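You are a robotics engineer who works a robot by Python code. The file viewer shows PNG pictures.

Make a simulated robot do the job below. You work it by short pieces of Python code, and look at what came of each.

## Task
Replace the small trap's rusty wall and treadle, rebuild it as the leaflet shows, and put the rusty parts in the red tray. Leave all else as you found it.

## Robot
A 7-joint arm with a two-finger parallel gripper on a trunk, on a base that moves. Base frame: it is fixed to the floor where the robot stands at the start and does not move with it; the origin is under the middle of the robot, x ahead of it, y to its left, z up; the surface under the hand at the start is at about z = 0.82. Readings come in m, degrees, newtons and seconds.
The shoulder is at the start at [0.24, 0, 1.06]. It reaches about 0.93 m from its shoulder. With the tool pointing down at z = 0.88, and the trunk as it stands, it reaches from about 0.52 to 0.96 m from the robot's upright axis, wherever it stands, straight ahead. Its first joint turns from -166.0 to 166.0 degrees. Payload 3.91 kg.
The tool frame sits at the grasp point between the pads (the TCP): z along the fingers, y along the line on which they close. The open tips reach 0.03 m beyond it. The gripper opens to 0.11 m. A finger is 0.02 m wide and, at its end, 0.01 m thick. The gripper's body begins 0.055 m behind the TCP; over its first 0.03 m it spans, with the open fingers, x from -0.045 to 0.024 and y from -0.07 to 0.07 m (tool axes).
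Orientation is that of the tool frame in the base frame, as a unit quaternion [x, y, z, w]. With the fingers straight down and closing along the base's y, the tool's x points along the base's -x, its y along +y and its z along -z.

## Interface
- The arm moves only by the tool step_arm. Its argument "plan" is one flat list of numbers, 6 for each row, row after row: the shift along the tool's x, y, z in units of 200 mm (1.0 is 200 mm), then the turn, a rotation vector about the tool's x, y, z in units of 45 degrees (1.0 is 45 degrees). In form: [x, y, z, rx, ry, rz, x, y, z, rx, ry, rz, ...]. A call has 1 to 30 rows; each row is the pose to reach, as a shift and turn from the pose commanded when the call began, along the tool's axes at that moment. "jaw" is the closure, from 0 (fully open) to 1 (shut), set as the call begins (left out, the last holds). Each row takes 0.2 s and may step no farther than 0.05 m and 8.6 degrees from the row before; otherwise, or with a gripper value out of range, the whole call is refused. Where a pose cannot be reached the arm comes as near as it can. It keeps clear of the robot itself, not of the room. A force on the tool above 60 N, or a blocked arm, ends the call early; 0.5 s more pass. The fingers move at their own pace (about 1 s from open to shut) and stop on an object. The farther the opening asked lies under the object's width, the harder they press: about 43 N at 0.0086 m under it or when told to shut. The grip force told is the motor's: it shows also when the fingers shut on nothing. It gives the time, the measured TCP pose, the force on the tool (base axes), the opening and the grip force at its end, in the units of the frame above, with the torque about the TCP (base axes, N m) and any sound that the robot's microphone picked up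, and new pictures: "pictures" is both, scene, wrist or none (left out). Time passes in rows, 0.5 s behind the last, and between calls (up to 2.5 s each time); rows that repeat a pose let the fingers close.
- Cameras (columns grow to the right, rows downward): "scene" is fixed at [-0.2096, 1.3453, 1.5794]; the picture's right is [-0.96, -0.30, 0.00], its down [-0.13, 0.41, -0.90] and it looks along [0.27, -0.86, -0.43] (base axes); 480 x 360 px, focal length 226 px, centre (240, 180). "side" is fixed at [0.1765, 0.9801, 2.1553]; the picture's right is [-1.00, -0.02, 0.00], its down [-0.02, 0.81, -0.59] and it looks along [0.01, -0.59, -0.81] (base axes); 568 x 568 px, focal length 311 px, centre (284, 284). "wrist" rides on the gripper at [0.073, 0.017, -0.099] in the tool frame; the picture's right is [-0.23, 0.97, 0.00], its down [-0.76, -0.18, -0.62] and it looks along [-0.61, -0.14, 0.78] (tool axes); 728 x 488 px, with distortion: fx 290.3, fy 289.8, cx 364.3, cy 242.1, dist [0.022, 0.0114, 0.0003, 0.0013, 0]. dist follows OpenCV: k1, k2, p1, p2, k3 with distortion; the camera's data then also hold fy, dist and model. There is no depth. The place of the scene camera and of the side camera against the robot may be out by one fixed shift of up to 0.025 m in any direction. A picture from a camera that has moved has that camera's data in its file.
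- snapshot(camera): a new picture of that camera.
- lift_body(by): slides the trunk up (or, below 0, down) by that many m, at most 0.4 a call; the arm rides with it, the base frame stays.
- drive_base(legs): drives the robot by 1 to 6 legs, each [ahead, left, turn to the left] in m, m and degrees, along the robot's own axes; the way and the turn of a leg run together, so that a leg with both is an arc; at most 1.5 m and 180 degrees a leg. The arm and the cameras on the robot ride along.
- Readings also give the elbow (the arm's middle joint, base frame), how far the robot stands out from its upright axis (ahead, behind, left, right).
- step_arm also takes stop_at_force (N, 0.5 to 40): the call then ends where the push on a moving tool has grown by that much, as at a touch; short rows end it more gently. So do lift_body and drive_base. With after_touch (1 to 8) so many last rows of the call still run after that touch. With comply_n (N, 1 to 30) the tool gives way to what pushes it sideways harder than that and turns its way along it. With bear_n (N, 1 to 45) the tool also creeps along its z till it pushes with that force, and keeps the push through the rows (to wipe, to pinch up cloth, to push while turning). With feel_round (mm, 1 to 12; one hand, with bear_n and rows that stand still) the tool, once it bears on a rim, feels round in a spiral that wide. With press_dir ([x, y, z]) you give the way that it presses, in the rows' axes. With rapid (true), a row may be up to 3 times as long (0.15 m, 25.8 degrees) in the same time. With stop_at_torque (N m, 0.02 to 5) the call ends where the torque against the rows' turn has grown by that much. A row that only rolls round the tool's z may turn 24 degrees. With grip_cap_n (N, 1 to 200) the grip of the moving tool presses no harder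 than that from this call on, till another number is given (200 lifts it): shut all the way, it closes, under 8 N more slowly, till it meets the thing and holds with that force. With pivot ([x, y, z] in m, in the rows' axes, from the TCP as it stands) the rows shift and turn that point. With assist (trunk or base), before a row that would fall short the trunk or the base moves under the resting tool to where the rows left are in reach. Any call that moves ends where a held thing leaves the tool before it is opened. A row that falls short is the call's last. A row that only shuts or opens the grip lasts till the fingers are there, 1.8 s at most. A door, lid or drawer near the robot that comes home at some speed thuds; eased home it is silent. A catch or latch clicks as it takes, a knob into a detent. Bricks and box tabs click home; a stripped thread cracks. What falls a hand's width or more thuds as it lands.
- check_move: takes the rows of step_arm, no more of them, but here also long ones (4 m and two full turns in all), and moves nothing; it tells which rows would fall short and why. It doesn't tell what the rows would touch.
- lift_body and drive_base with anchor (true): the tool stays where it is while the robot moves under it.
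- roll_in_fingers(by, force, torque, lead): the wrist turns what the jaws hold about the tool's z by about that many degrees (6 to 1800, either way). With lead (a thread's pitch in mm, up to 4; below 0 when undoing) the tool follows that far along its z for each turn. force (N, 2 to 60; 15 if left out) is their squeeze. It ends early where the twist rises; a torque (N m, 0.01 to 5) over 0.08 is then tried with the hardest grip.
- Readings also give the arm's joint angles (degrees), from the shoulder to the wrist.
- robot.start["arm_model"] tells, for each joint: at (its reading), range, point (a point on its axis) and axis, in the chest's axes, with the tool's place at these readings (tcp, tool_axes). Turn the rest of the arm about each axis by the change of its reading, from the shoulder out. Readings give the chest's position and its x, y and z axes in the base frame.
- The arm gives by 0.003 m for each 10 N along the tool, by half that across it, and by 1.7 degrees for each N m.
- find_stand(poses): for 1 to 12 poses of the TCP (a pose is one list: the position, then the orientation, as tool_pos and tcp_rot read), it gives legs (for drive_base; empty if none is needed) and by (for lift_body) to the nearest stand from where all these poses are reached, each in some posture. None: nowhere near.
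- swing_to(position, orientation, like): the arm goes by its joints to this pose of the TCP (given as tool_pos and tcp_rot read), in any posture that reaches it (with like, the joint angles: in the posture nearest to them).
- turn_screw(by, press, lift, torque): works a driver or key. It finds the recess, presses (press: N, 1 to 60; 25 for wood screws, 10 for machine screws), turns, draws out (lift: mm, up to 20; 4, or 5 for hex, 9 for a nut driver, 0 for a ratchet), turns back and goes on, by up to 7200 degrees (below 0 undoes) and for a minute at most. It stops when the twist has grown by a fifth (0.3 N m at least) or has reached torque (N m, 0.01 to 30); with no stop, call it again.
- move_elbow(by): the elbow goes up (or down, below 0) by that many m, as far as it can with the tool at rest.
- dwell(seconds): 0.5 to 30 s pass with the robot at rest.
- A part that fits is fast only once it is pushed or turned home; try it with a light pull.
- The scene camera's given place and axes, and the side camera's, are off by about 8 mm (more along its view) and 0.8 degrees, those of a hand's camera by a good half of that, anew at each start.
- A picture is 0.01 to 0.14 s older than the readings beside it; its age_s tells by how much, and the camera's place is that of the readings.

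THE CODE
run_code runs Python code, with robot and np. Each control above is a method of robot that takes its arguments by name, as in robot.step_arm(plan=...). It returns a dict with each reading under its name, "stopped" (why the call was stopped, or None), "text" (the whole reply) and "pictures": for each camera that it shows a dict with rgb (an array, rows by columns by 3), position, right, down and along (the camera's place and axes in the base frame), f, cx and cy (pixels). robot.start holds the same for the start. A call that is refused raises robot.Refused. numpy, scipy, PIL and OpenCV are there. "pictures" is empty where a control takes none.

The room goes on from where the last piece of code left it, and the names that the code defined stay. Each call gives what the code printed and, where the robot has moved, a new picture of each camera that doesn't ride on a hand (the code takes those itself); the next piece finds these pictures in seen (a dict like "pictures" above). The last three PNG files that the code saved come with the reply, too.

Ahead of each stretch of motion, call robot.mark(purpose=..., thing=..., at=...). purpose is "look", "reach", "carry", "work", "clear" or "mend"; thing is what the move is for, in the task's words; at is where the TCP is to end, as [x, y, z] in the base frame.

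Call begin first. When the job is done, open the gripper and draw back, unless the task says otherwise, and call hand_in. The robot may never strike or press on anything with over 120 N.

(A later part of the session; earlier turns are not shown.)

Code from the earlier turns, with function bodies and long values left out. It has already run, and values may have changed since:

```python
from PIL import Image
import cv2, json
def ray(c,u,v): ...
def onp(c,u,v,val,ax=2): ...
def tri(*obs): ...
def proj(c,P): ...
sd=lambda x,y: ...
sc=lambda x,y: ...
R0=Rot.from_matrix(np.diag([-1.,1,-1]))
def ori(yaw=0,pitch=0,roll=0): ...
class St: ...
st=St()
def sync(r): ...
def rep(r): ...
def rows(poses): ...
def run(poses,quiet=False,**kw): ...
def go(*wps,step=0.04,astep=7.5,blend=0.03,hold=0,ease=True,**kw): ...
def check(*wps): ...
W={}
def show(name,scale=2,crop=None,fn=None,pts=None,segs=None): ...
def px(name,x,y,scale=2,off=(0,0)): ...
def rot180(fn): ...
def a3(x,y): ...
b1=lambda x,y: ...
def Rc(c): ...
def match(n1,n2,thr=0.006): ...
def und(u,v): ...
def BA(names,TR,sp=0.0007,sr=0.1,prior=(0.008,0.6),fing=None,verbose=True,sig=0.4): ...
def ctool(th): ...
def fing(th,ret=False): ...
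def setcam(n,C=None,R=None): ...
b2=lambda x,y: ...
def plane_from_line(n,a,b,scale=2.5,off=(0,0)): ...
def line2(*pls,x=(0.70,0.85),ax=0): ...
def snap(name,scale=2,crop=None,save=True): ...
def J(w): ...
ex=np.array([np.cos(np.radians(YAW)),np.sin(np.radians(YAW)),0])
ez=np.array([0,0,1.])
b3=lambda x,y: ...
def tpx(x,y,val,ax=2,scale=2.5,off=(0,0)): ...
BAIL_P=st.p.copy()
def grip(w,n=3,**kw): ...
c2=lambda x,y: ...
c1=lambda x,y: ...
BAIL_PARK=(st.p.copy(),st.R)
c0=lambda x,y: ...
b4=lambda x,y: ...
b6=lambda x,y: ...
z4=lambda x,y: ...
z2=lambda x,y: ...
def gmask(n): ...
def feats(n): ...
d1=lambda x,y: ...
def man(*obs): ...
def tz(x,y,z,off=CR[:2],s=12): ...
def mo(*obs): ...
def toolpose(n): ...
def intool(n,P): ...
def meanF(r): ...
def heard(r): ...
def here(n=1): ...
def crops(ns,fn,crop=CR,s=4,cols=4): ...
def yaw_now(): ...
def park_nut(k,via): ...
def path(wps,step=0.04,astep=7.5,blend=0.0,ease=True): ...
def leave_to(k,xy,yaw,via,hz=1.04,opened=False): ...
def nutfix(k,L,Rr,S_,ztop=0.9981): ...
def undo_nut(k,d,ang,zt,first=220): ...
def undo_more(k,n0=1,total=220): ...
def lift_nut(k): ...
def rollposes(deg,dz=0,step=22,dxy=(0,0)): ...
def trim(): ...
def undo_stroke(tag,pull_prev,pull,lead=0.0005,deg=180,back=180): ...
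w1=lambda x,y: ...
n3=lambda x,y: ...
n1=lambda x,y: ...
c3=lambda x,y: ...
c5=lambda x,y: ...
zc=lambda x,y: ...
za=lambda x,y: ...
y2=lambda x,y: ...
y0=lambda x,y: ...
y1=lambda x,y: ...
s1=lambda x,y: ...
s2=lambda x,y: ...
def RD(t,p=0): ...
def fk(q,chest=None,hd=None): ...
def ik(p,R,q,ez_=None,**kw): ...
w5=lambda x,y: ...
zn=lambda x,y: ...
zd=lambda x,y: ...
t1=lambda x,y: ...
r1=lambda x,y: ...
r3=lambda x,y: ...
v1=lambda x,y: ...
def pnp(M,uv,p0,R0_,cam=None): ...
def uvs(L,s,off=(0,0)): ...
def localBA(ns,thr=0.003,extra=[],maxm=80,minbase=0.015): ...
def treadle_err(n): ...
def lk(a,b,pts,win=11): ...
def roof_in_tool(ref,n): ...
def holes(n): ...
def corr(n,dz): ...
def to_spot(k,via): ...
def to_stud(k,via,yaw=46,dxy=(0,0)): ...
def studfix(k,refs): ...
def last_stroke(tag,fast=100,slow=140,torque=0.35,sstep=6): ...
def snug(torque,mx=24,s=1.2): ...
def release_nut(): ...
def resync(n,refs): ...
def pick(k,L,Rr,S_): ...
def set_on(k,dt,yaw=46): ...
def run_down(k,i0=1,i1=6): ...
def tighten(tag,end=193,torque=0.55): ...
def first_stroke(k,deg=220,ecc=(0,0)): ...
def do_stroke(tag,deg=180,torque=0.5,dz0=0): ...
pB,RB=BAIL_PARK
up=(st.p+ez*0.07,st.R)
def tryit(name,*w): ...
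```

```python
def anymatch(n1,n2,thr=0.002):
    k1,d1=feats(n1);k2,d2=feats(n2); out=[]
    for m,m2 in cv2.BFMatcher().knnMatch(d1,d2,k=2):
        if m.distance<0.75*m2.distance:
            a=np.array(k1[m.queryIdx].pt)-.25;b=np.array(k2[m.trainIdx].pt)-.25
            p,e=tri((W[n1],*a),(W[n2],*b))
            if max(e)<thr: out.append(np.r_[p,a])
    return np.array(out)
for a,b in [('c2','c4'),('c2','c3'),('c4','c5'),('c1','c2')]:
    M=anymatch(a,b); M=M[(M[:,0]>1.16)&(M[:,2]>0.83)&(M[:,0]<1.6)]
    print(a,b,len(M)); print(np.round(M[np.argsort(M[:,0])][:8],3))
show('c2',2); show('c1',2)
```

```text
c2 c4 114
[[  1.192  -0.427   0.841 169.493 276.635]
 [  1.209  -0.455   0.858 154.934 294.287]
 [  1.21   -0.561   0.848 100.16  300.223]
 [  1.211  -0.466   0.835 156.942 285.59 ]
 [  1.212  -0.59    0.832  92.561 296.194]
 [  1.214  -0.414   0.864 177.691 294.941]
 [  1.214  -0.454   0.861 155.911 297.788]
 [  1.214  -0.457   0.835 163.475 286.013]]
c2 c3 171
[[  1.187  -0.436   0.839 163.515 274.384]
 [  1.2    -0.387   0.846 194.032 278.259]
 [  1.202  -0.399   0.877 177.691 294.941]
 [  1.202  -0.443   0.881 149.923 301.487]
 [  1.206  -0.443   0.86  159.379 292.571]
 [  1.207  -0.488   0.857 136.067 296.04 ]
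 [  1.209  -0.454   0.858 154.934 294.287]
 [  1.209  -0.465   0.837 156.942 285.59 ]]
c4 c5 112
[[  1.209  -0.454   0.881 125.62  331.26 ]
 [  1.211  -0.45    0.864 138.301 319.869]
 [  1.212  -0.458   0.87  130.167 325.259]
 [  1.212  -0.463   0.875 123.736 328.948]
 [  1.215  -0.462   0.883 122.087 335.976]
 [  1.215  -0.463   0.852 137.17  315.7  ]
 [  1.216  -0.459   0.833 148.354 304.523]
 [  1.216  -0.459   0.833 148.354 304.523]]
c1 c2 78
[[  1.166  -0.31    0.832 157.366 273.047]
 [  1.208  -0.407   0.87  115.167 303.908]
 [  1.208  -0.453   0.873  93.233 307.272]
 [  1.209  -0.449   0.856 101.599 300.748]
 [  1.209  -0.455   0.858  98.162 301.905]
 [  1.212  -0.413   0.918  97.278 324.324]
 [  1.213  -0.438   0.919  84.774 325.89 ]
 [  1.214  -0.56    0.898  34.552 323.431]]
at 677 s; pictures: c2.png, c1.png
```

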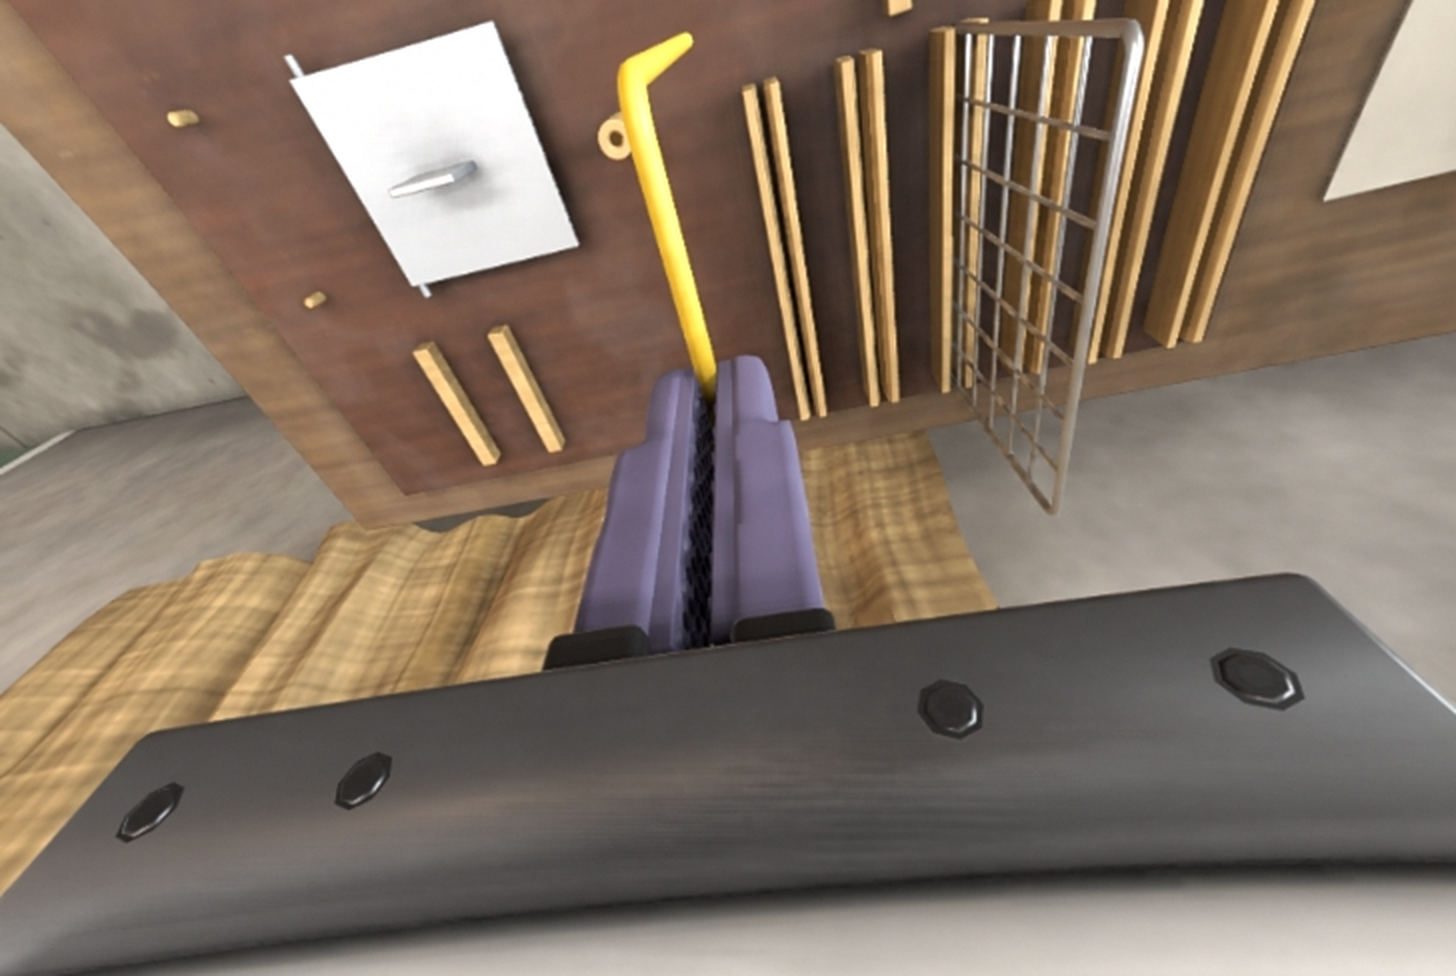

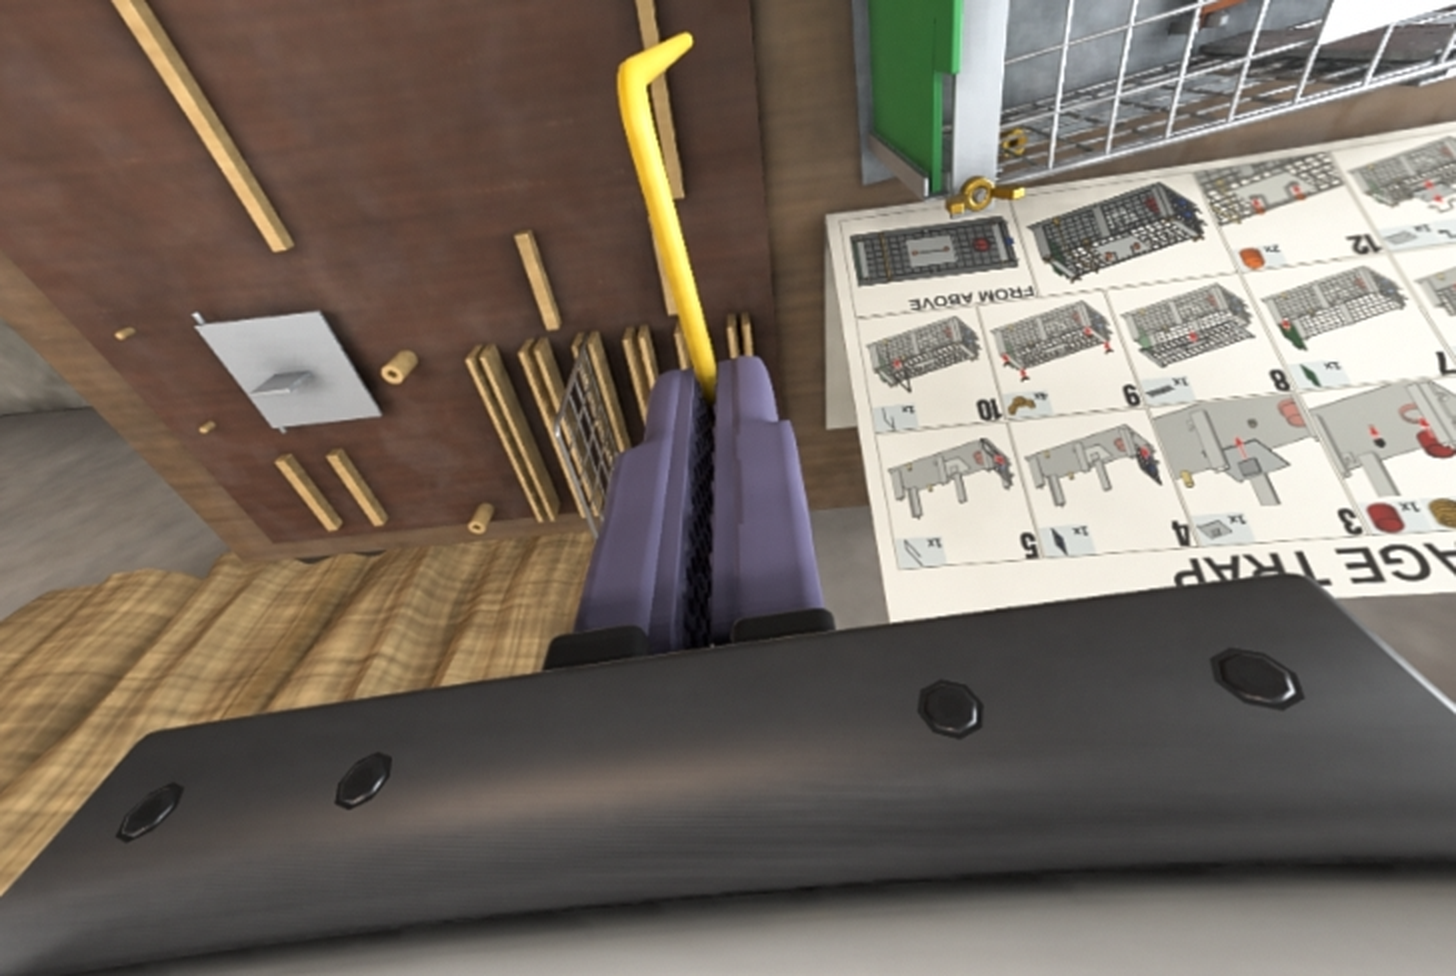

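```python
near=pB+RB.apply([0.0625,0.0014,0]); u=np.array([np.cos(np.radians(0.5)),np.sin(np.radians(0.5)),0])
G=near+u*(0.1729-0.066); G[2]=1.0126; RG=ori(-179.5); print(near,G)
SN=np.array([0.6869,0.3467,0.85]); SF=np.array([0.8588,0.365,0.85]); T=SF-ex*0.066; T[2]=1.0066
tryit('d',up,([0.90,0.06,1.075],ori(-182)),(G+ez*0.04,RG),(G,RG),(G+ez*0.06,RG),([0.86,0.12,1.19],ori(-176)),(T+ez*0.19,ori(-174)),(T,ori(-174)))
```

```text
[ 0.9632 -0.1108  1.0125] [ 1.0701 -0.1099  1.0126]
d : every row is in reach
at 677 s; pictures: scene, side
```

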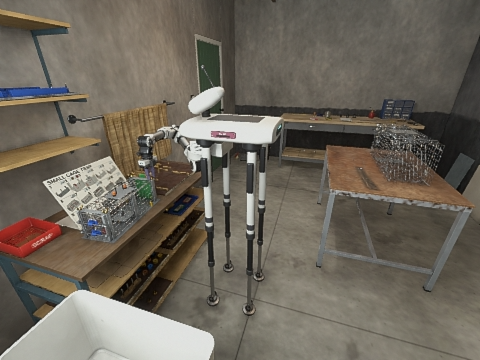

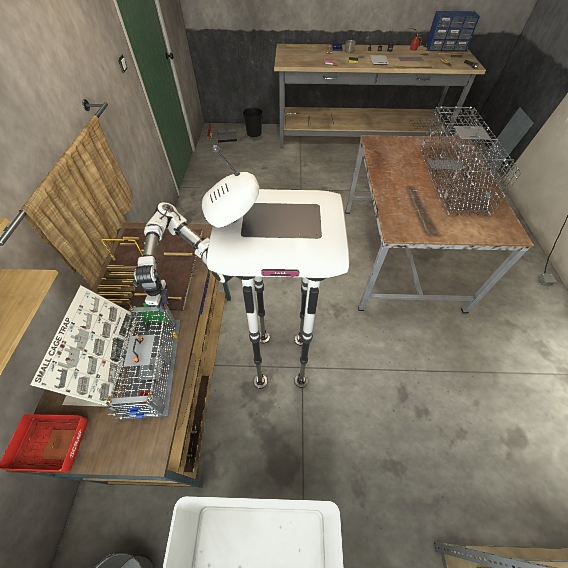

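```python
release_nut()
robot.mark(purpose='reach',thing='bail',at=[float(x) for x in G])
p=st.p.copy()
r=go((p+ez*0.06,None),([0.90,0.06,1.08],ori(-182)),(G+ez*0.06,RG),(G+ez*0.03,RG),blend=0.04,step=0.045,hold=1)
snap('e1',2)
```

```text
t 682.0 pos [1.0698, -0.1086, 1.0418] ypr [-179.3   -0.    -0.2] F [-0.2, 1.1, -0.1] T [-0.06, 0.0, -0.03] open 0.0456 grip 0.1 stopped None
   joints [45.9, 105.0, -82.7, 50.1, -82.7, 105.1, 5.7] elbow [0.7226, -0.1119, 1.1484] base [0.2172, 0.1076, 0.4] chest z 1.0517
   >> joints allow a turn about the tool's z of: [170.0, -170.0]
at 682 s; pictures: scene, side, e1.png
```

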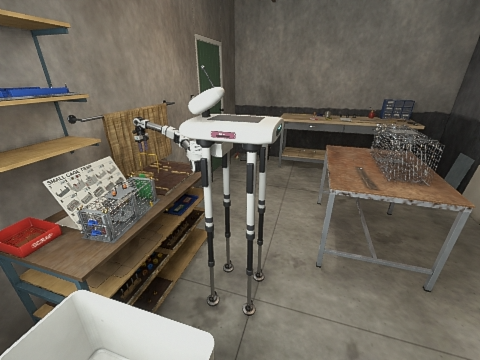

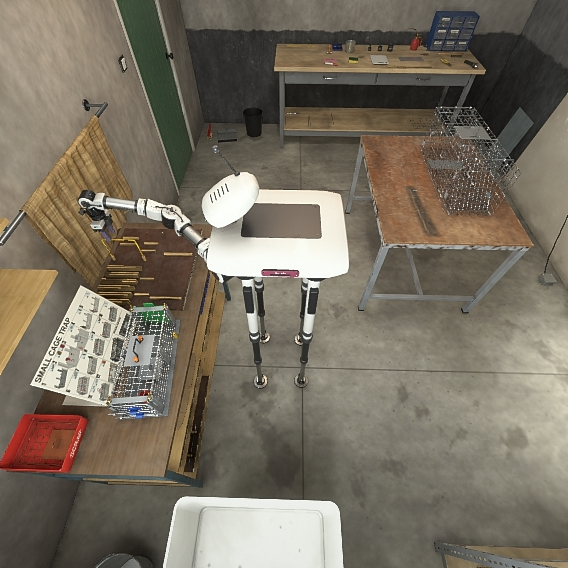

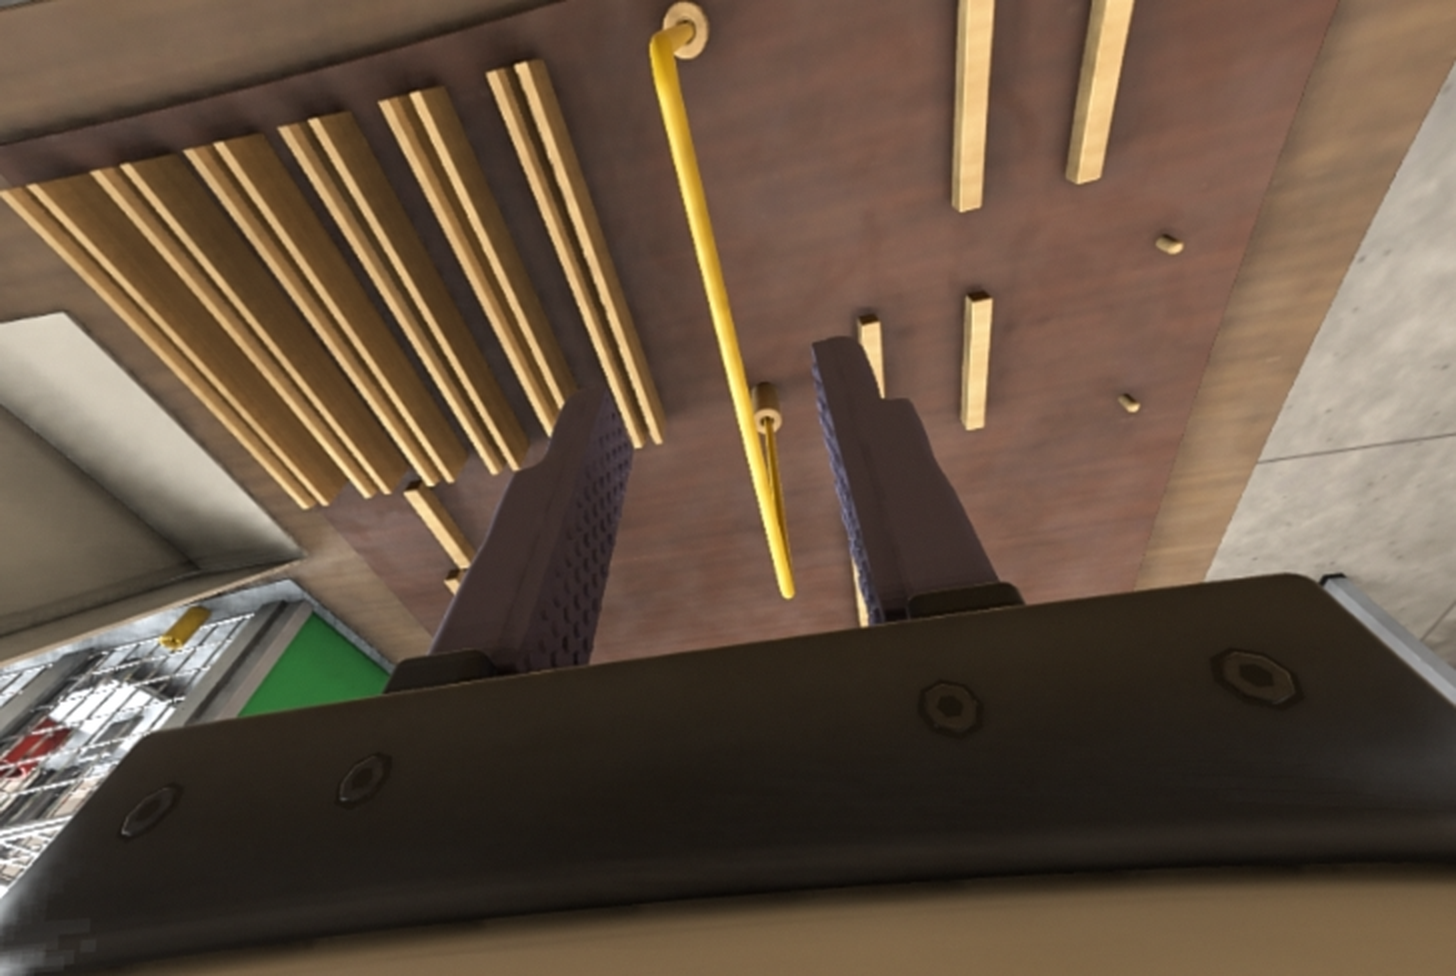

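```python
for z in (0.056,):
    for q in [(662,48),(700,240),(745,410),(787,592)]: print('bar',tpx(*q,z,2,2))
for z in (0.176,0.181,0.186):
    a,b=tpx(686,30,z,2,2),tpx(768,417,z,2,2); print('tubes',a,b,np.linalg.norm(a-b))
print('c4 bar',tpx(633,78,0.027,2,2),tpx(700,365,0.027,2,2),'tube',tpx(681,45,0.1516,2,2),'tip',tpx(687,40,0.178,2,2))
show('e1',8,(310,0,380,60),'f1.png'); show('e1',8,(360,180,410,310),'f2.png')
```

```text
bar [0.0642 0.0039 0.056 ]
bar [0.0276 0.0022 0.056 ]
bar [-0.0211  0.0032  0.056 ]
bar [-0.1029  0.0025  0.056 ]
tubes [0.065  0.0024 0.176 ] [-0.1006  0.0026  0.176 ] 0.16559820109678852
tubes [0.065  0.0021 0.181 ] [-0.1038  0.0023  0.181 ] 0.16871608248346706
tubes [0.0649 0.0018 0.186 ] [-0.1069  0.002   0.186 ] 0.17183396387014566
c4 bar [0.0621 0.0008 0.027 ] [ 0.0099 -0.0013  0.027 ] tube [0.0619 0.0012 0.1516] tip [0.0622 0.0019 0.178 ]
at 682 s; pictures: f1.png, f2.png
```

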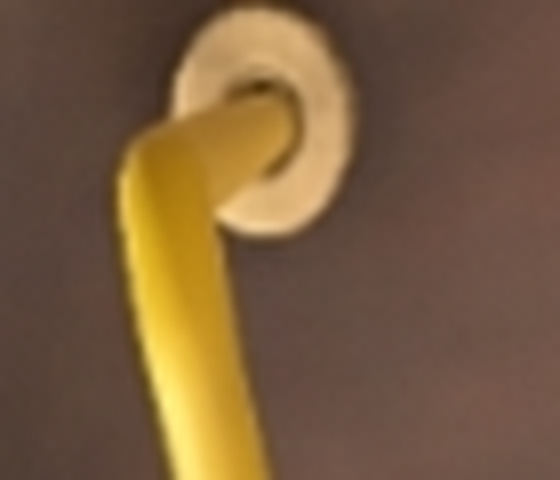

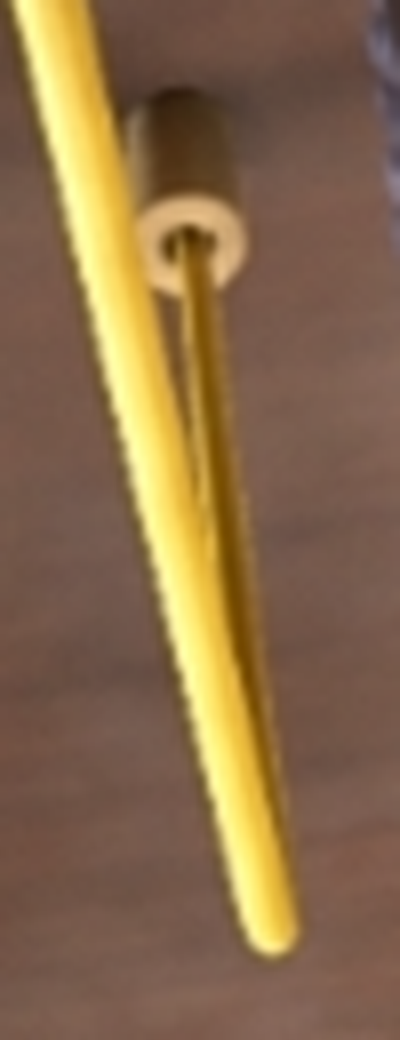

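```python
for nm,a,b in [('wire x',(672,301),(594,262)),('wire x2',(778,277),(774,224)),('wire x3',(904,251),(868,199)),('wire x4',(556,327),(594,262))]:
    p,e=tri(px('b5',*a,2),px('b6',*b,2)); print(nm,p,np.round(e,4),intool('b5',p))
p,e=tri(px('b4',636,76,2),px('b3',650,62,2)); print(p,e)
crops(['b3','b4','b5'],'f1.png',crop=(290,0,420,240),s=4,cols=3)
```

```text
wire x [0.6796 0.3623 1.1179] [0.0078 0.0078] [ 0.0679  0.0159 -0.1105]
wire x2 [0.7244 0.3696 0.9724] [0.0003 0.0003] [0.0223 0.019  0.0349]
wire x3 [0.718  0.3922 0.9852] [0.0002 0.0002] [0.0264 0.042  0.0221]
wire x4 [0.7261 0.3222 0.9815] [0.0001 0.0001] [ 0.0256 -0.0284  0.026 ]
[0.6853 0.3506 1.0031] [0.0001, 0.0001]
at 682 s; pictures: f1.png
```

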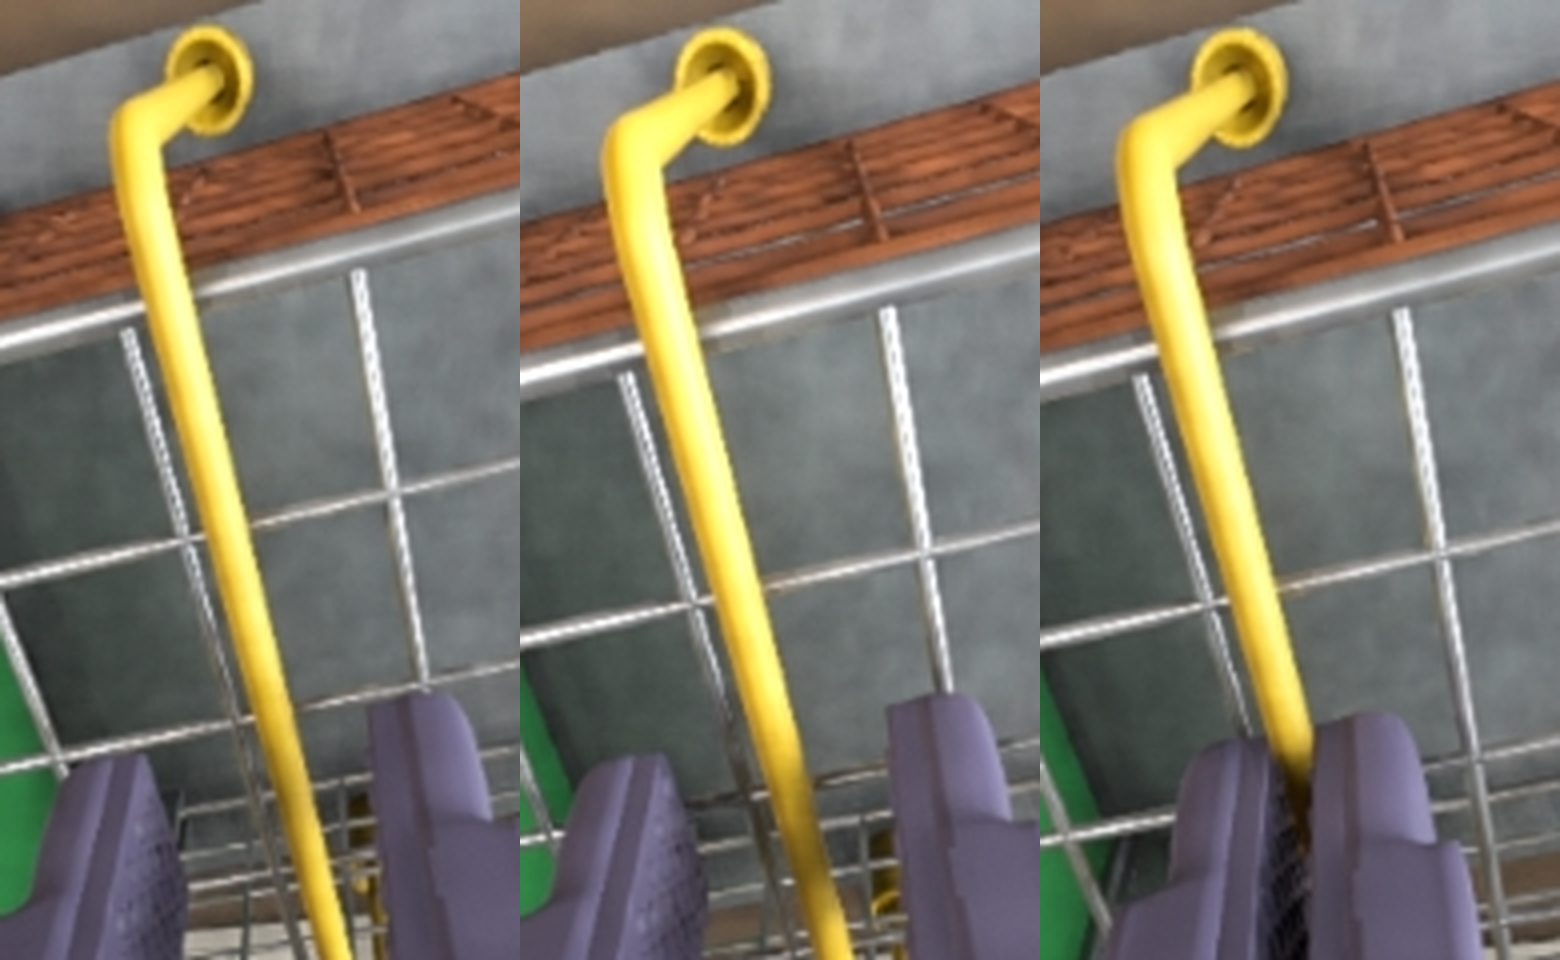

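```python
o4=(290,0)
for nm,q3,q4,q5 in [('A',(190,541),(176,603),(174,603)),('B',(392,492),(407,555),(401,555))]:
    p,e=tri(px('b3',*q3,4,o4),px('b4',*q4,4,o4),px('b5',*q5,4,o4)); print(nm,p,np.round(e,4),intool('b5',p))
p,e=tri(px('b5',401,555,4,o4),px('b6',774,224,2)); print('B56',p,intool('b5',p))
p,e=tri(px('b5',556,327,2),px('b6',594,262,2)); print('C56',p,intool('b5',p))
# crossbar: its height from its width (pixels across) against the width at a known distance
def width(n,row):
    im=W[n]['rgb'][row,290:400].astype(float); y=np.clip(((im[:,0]+im[:,1])/2-im[:,2]),0,None); m=y>0.5*y.max()
    i=np.where(m)[0]; return i.min()+290,i.max()+290,round(y[max(i.min()-2,0):i.max()+3].sum()/np.median(y[m]),2)
for n in ['b3','b5','c4','e1']: print(n,[width(n,r) for r in (90,110,130,150)])
# fingertip
print('tip corner',tpx(1312-1040,728,0.01,0,4,o4),tpx(1312-1040,728,0.00165,1,4,o4))
p,e=tri(px('c4',633,72,2),px('c5',661,56,2),px('e1',662,46,2)); print(p,e)
p,e=tri(px('c5',779,560,2),px('e1',662,46,2)); print('far corner',p,e)
p,e=tri(px('c4',633,76,2),px('c5',661,58,2),px('e1',787,592,2)); print('near corner',p,e)
```

```text
A [0.7263 0.3451 0.9739] [0.     0.0001 0.    ] [ 0.023  -0.0056  0.0336]
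B [0.7201 0.3693 0.9847] [0.0002 0.0002 0.    ] [0.0266 0.019  0.0226]
B56 [0.7242 0.3698 0.9733] [0.0225 0.0192 0.034 ]
C56 [0.7261 0.3222 0.9815] [ 0.0256 -0.0284  0.026 ]
b3 [(np.int64(330), np.int64(341), np.float64(14.12)), (np.int64(335), np.int64(346), np.float64(13.22)), (np.int64(341), np.int64(351), np.float64(13.11)), (np.int64(346), np.int64(355), np.float64(11.13))]
b5 [(np.int64(320), np.int64(333), np.float64(14.18)), (np.int64(326), np.int64(338), np.float64(14.52)), (np.int64(332), np.int64(343), np.float64(13.44)), (np.int64(338), np.int64(349), np.float64(13.75))]
c4 [(np.int64(319), np.int64(333), np.float64(16.57)), (np.int64(325), np.int64(338), np.float64(15.69)), (np.int64(331), np.int64(344), np.float64(15.44)), (np.int64(337), np.int64(349), np.float64(14.37))]
e1 [(np.int64(339), np.int64(350), np.float64(12.64)), (np.int64(290), np.int64(354), np.float64(23.68)), (np.int64(295), np.int64(359), np.float64(27.52)), (np.int64(290), np.int64(363), np.float64(36.38))]
tip corner [0.01   0.0023 0.0259] [0.0076 0.0016 0.0308]
[ 1.0234 -0.1195  0.804 ] [0.0561, 0.0563, 0.1122]
far corner [ 1.1359 -0.1116  0.9815] [0.0001, 0.0001]
near corner [ 0.9631 -0.1111  0.9814] [0.0018, 0.0012, 0.0006]
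at 682 s; pictures: none, as the robot has not moved
```

```python
p=st.p+st.R.apply([0.002,0.003,0.030])
go((p+ez*0.012,None),(p,None),step=0.012,blend=0.005,quiet=True,jaw=J(0.022))
snap('e2',save=False)
r=run(here(3),jaw=1.0)
snap('e3',2)
crops(['c4','e2','e3'],'f1.png',crop=(290,0,420,240),s=4,cols=3)
```

```text
t 684.4 pos [1.0727, -0.1112, 1.0106] ypr [-179.3   -0.    -0.2] F [0.2, -0.5, -0.7] T [0.04, 0.01, -0.03] open 0.0036 grip 43.1 stopped None
   joints [47.0, 102.6, -83.6, 52.6, -83.5, 102.7, 6.6] elbow [0.7231, -0.1228, 1.133] base [0.2172, 0.1075, 0.4] chest z 1.0517
   >> mean force: [-0.14, 0.01, 0.16]
   >> joints allow a turn about the tool's z of: [160.0, -170.0]
at 684 s; pictures: scene, side, e3.png, f1.png
```

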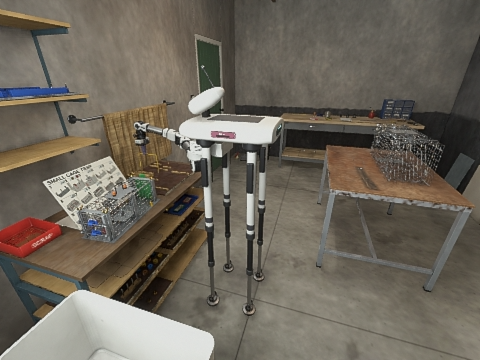

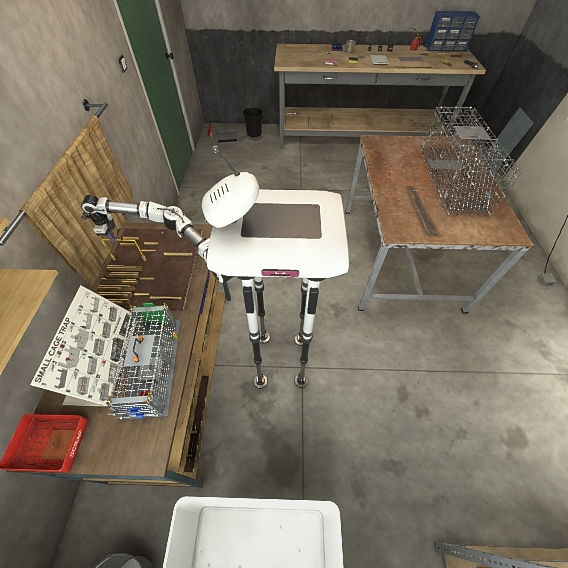

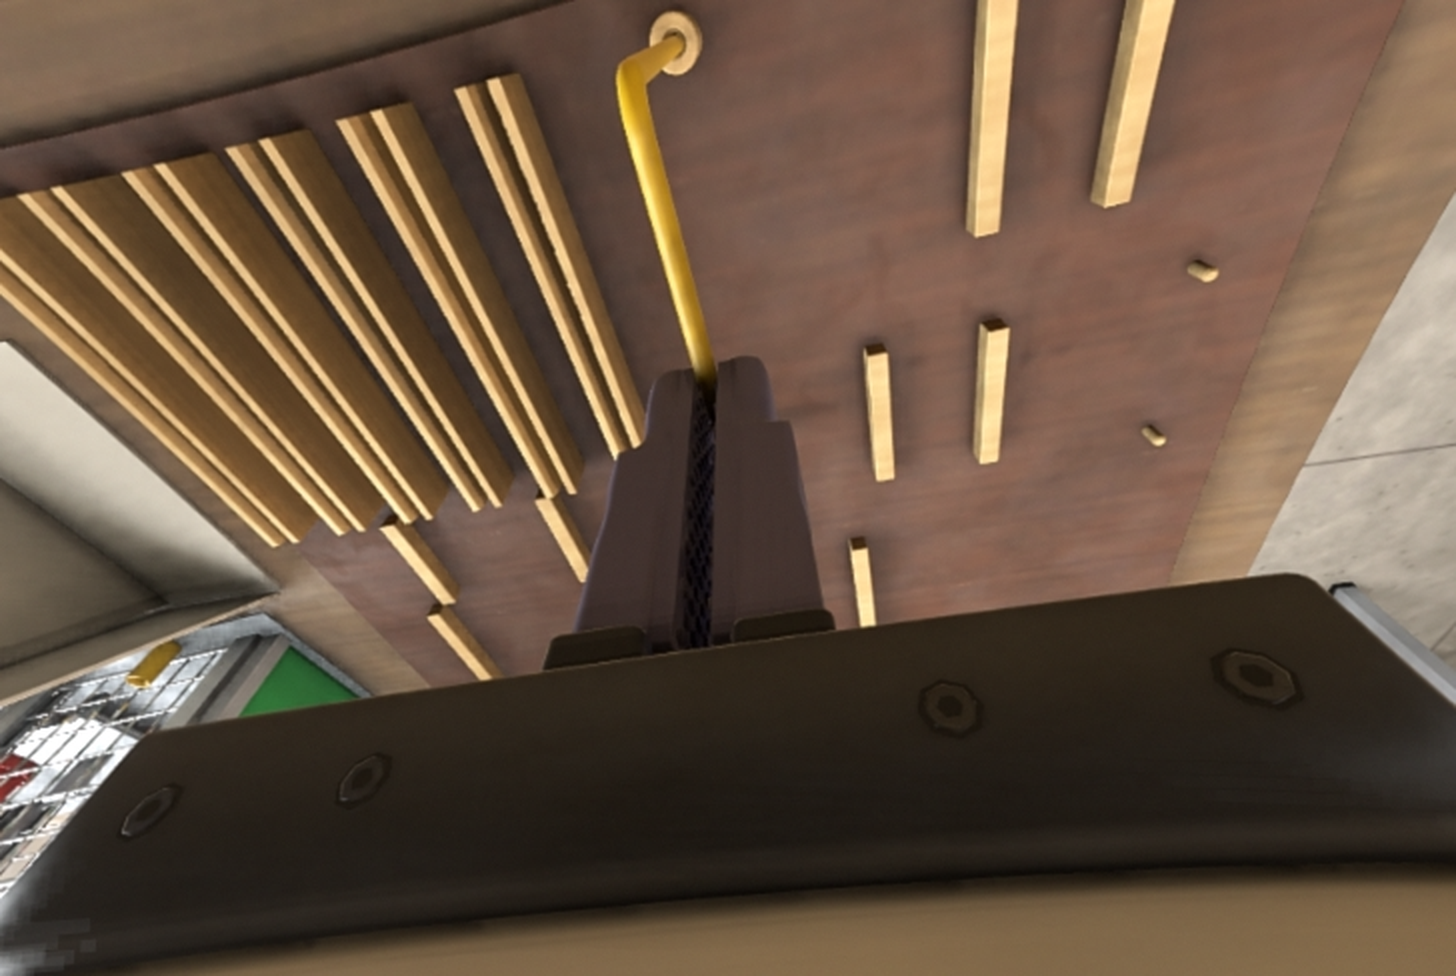

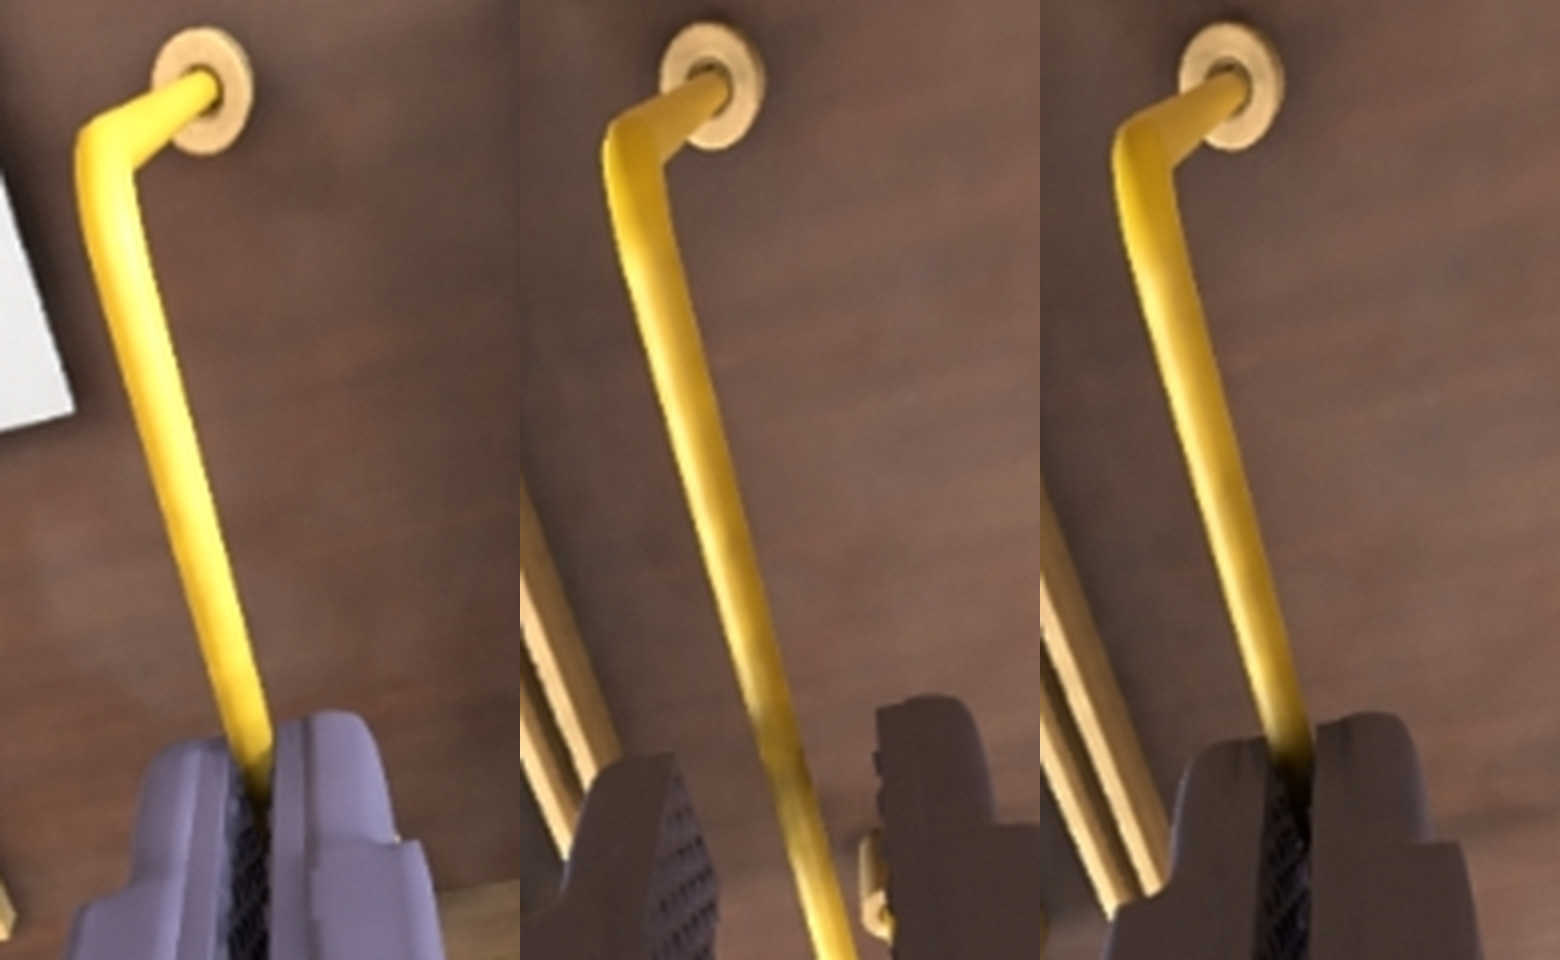

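```python
T=SF-ex*0.0625; T[2]=1.0066
robot.mark(purpose='carry',thing='bail',at=[float(x) for x in T])
p=st.p.copy()
r=go((p+ez*0.045,None),step=0.012,quiet=True); print(r['ft_force'],r['opening'],heard(r))
r=go((p+[-0.01,0.01,0.085],None),([0.87,0.10,1.195],ori(-176)),(T+ez*0.19,ori(-174.05)),(T+ez*0.175,ori(-174.05)),blend=0.05,step=0.04,hold=1)
snap('e4',2)
```

```text
[0.0, 1.2, -1.3] 0.0036 []
t 690.0 pos [0.7947, 0.3601, 1.1833] ypr [-173.8    0.1   -0.1] F [-0.6, -0.2, -1.5] T [0.01, 0.0, 0.0] open 0.0036 grip 43.2 stopped None
   joints [21.8, 120.5, -63.7, 95.0, -55.0, 109.6, 80.8] elbow [0.7488, 0.0284, 1.2478] base [0.2172, 0.1075, 0.4] chest z 1.0522
   >> joints allow a turn about the tool's z of: [90.0, -250.0]
at 690 s; pictures: scene, side, e4.png
```

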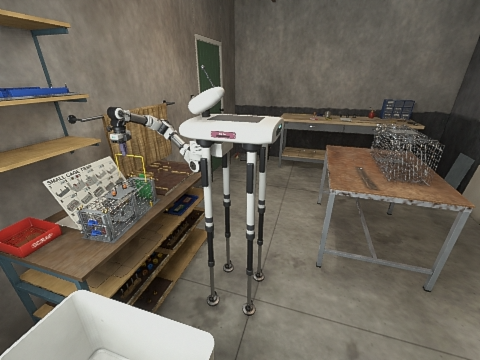

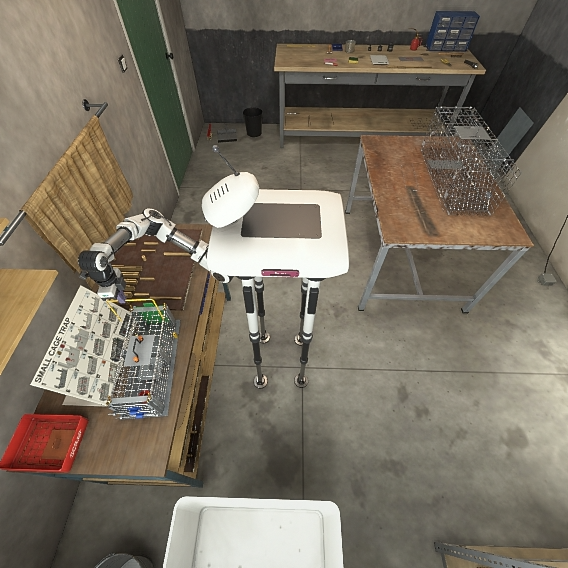

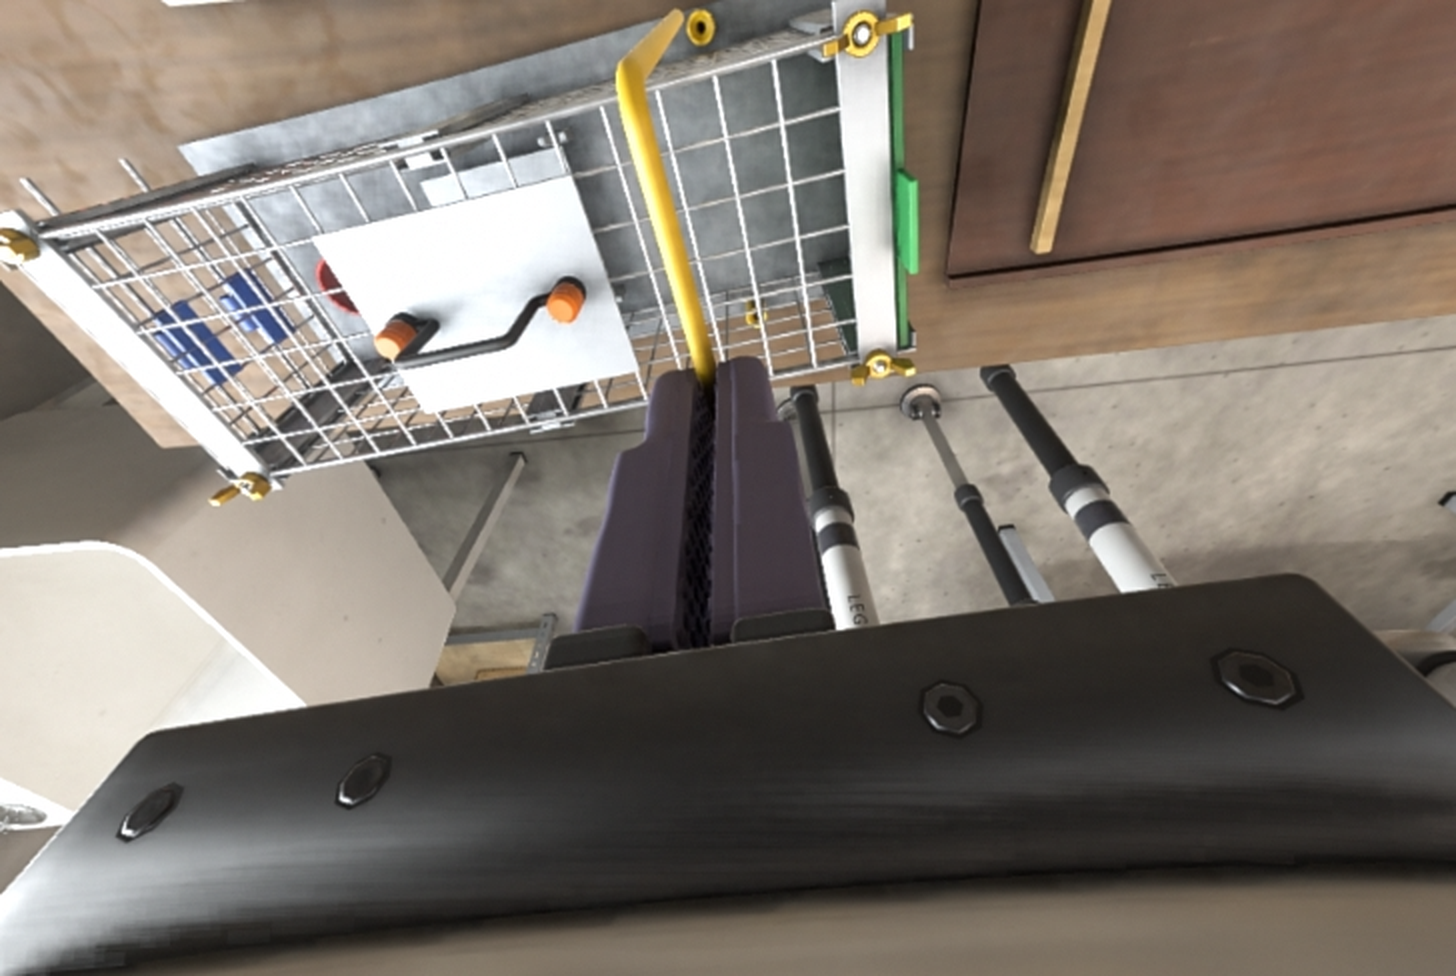

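```python
snap('e4b',save=False)
crops(['c2','e3','e4','e4b'],'f1.png',crop=(300,0,365,70),s=6,cols=4)
crops(['c2','e3','e4','e4b'],'f2.png',crop=(325,150,385,220),s=6,cols=4)
print(tpx(687,40,0.178,2,2),tpx(677,14,0.175,2,2))
a=Image.fromarray(seen['scene']['rgb']).crop((85,115,185,245)).resize((800,1040),Image.LANCZOS)
b=Image.fromarray(seen['side']['rgb']).crop((95,250,195,380)).resize((800,1040),Image.LANCZOS)
Image.fromarray(np.hstack([np.array(a),np.array(b)])).save('f3.png')
```

```text
[0.0622 0.0019 0.178 ] [0.0698 0.0005 0.175 ]
at 690 s; pictures: f1.png, f2.png, f3.png
```

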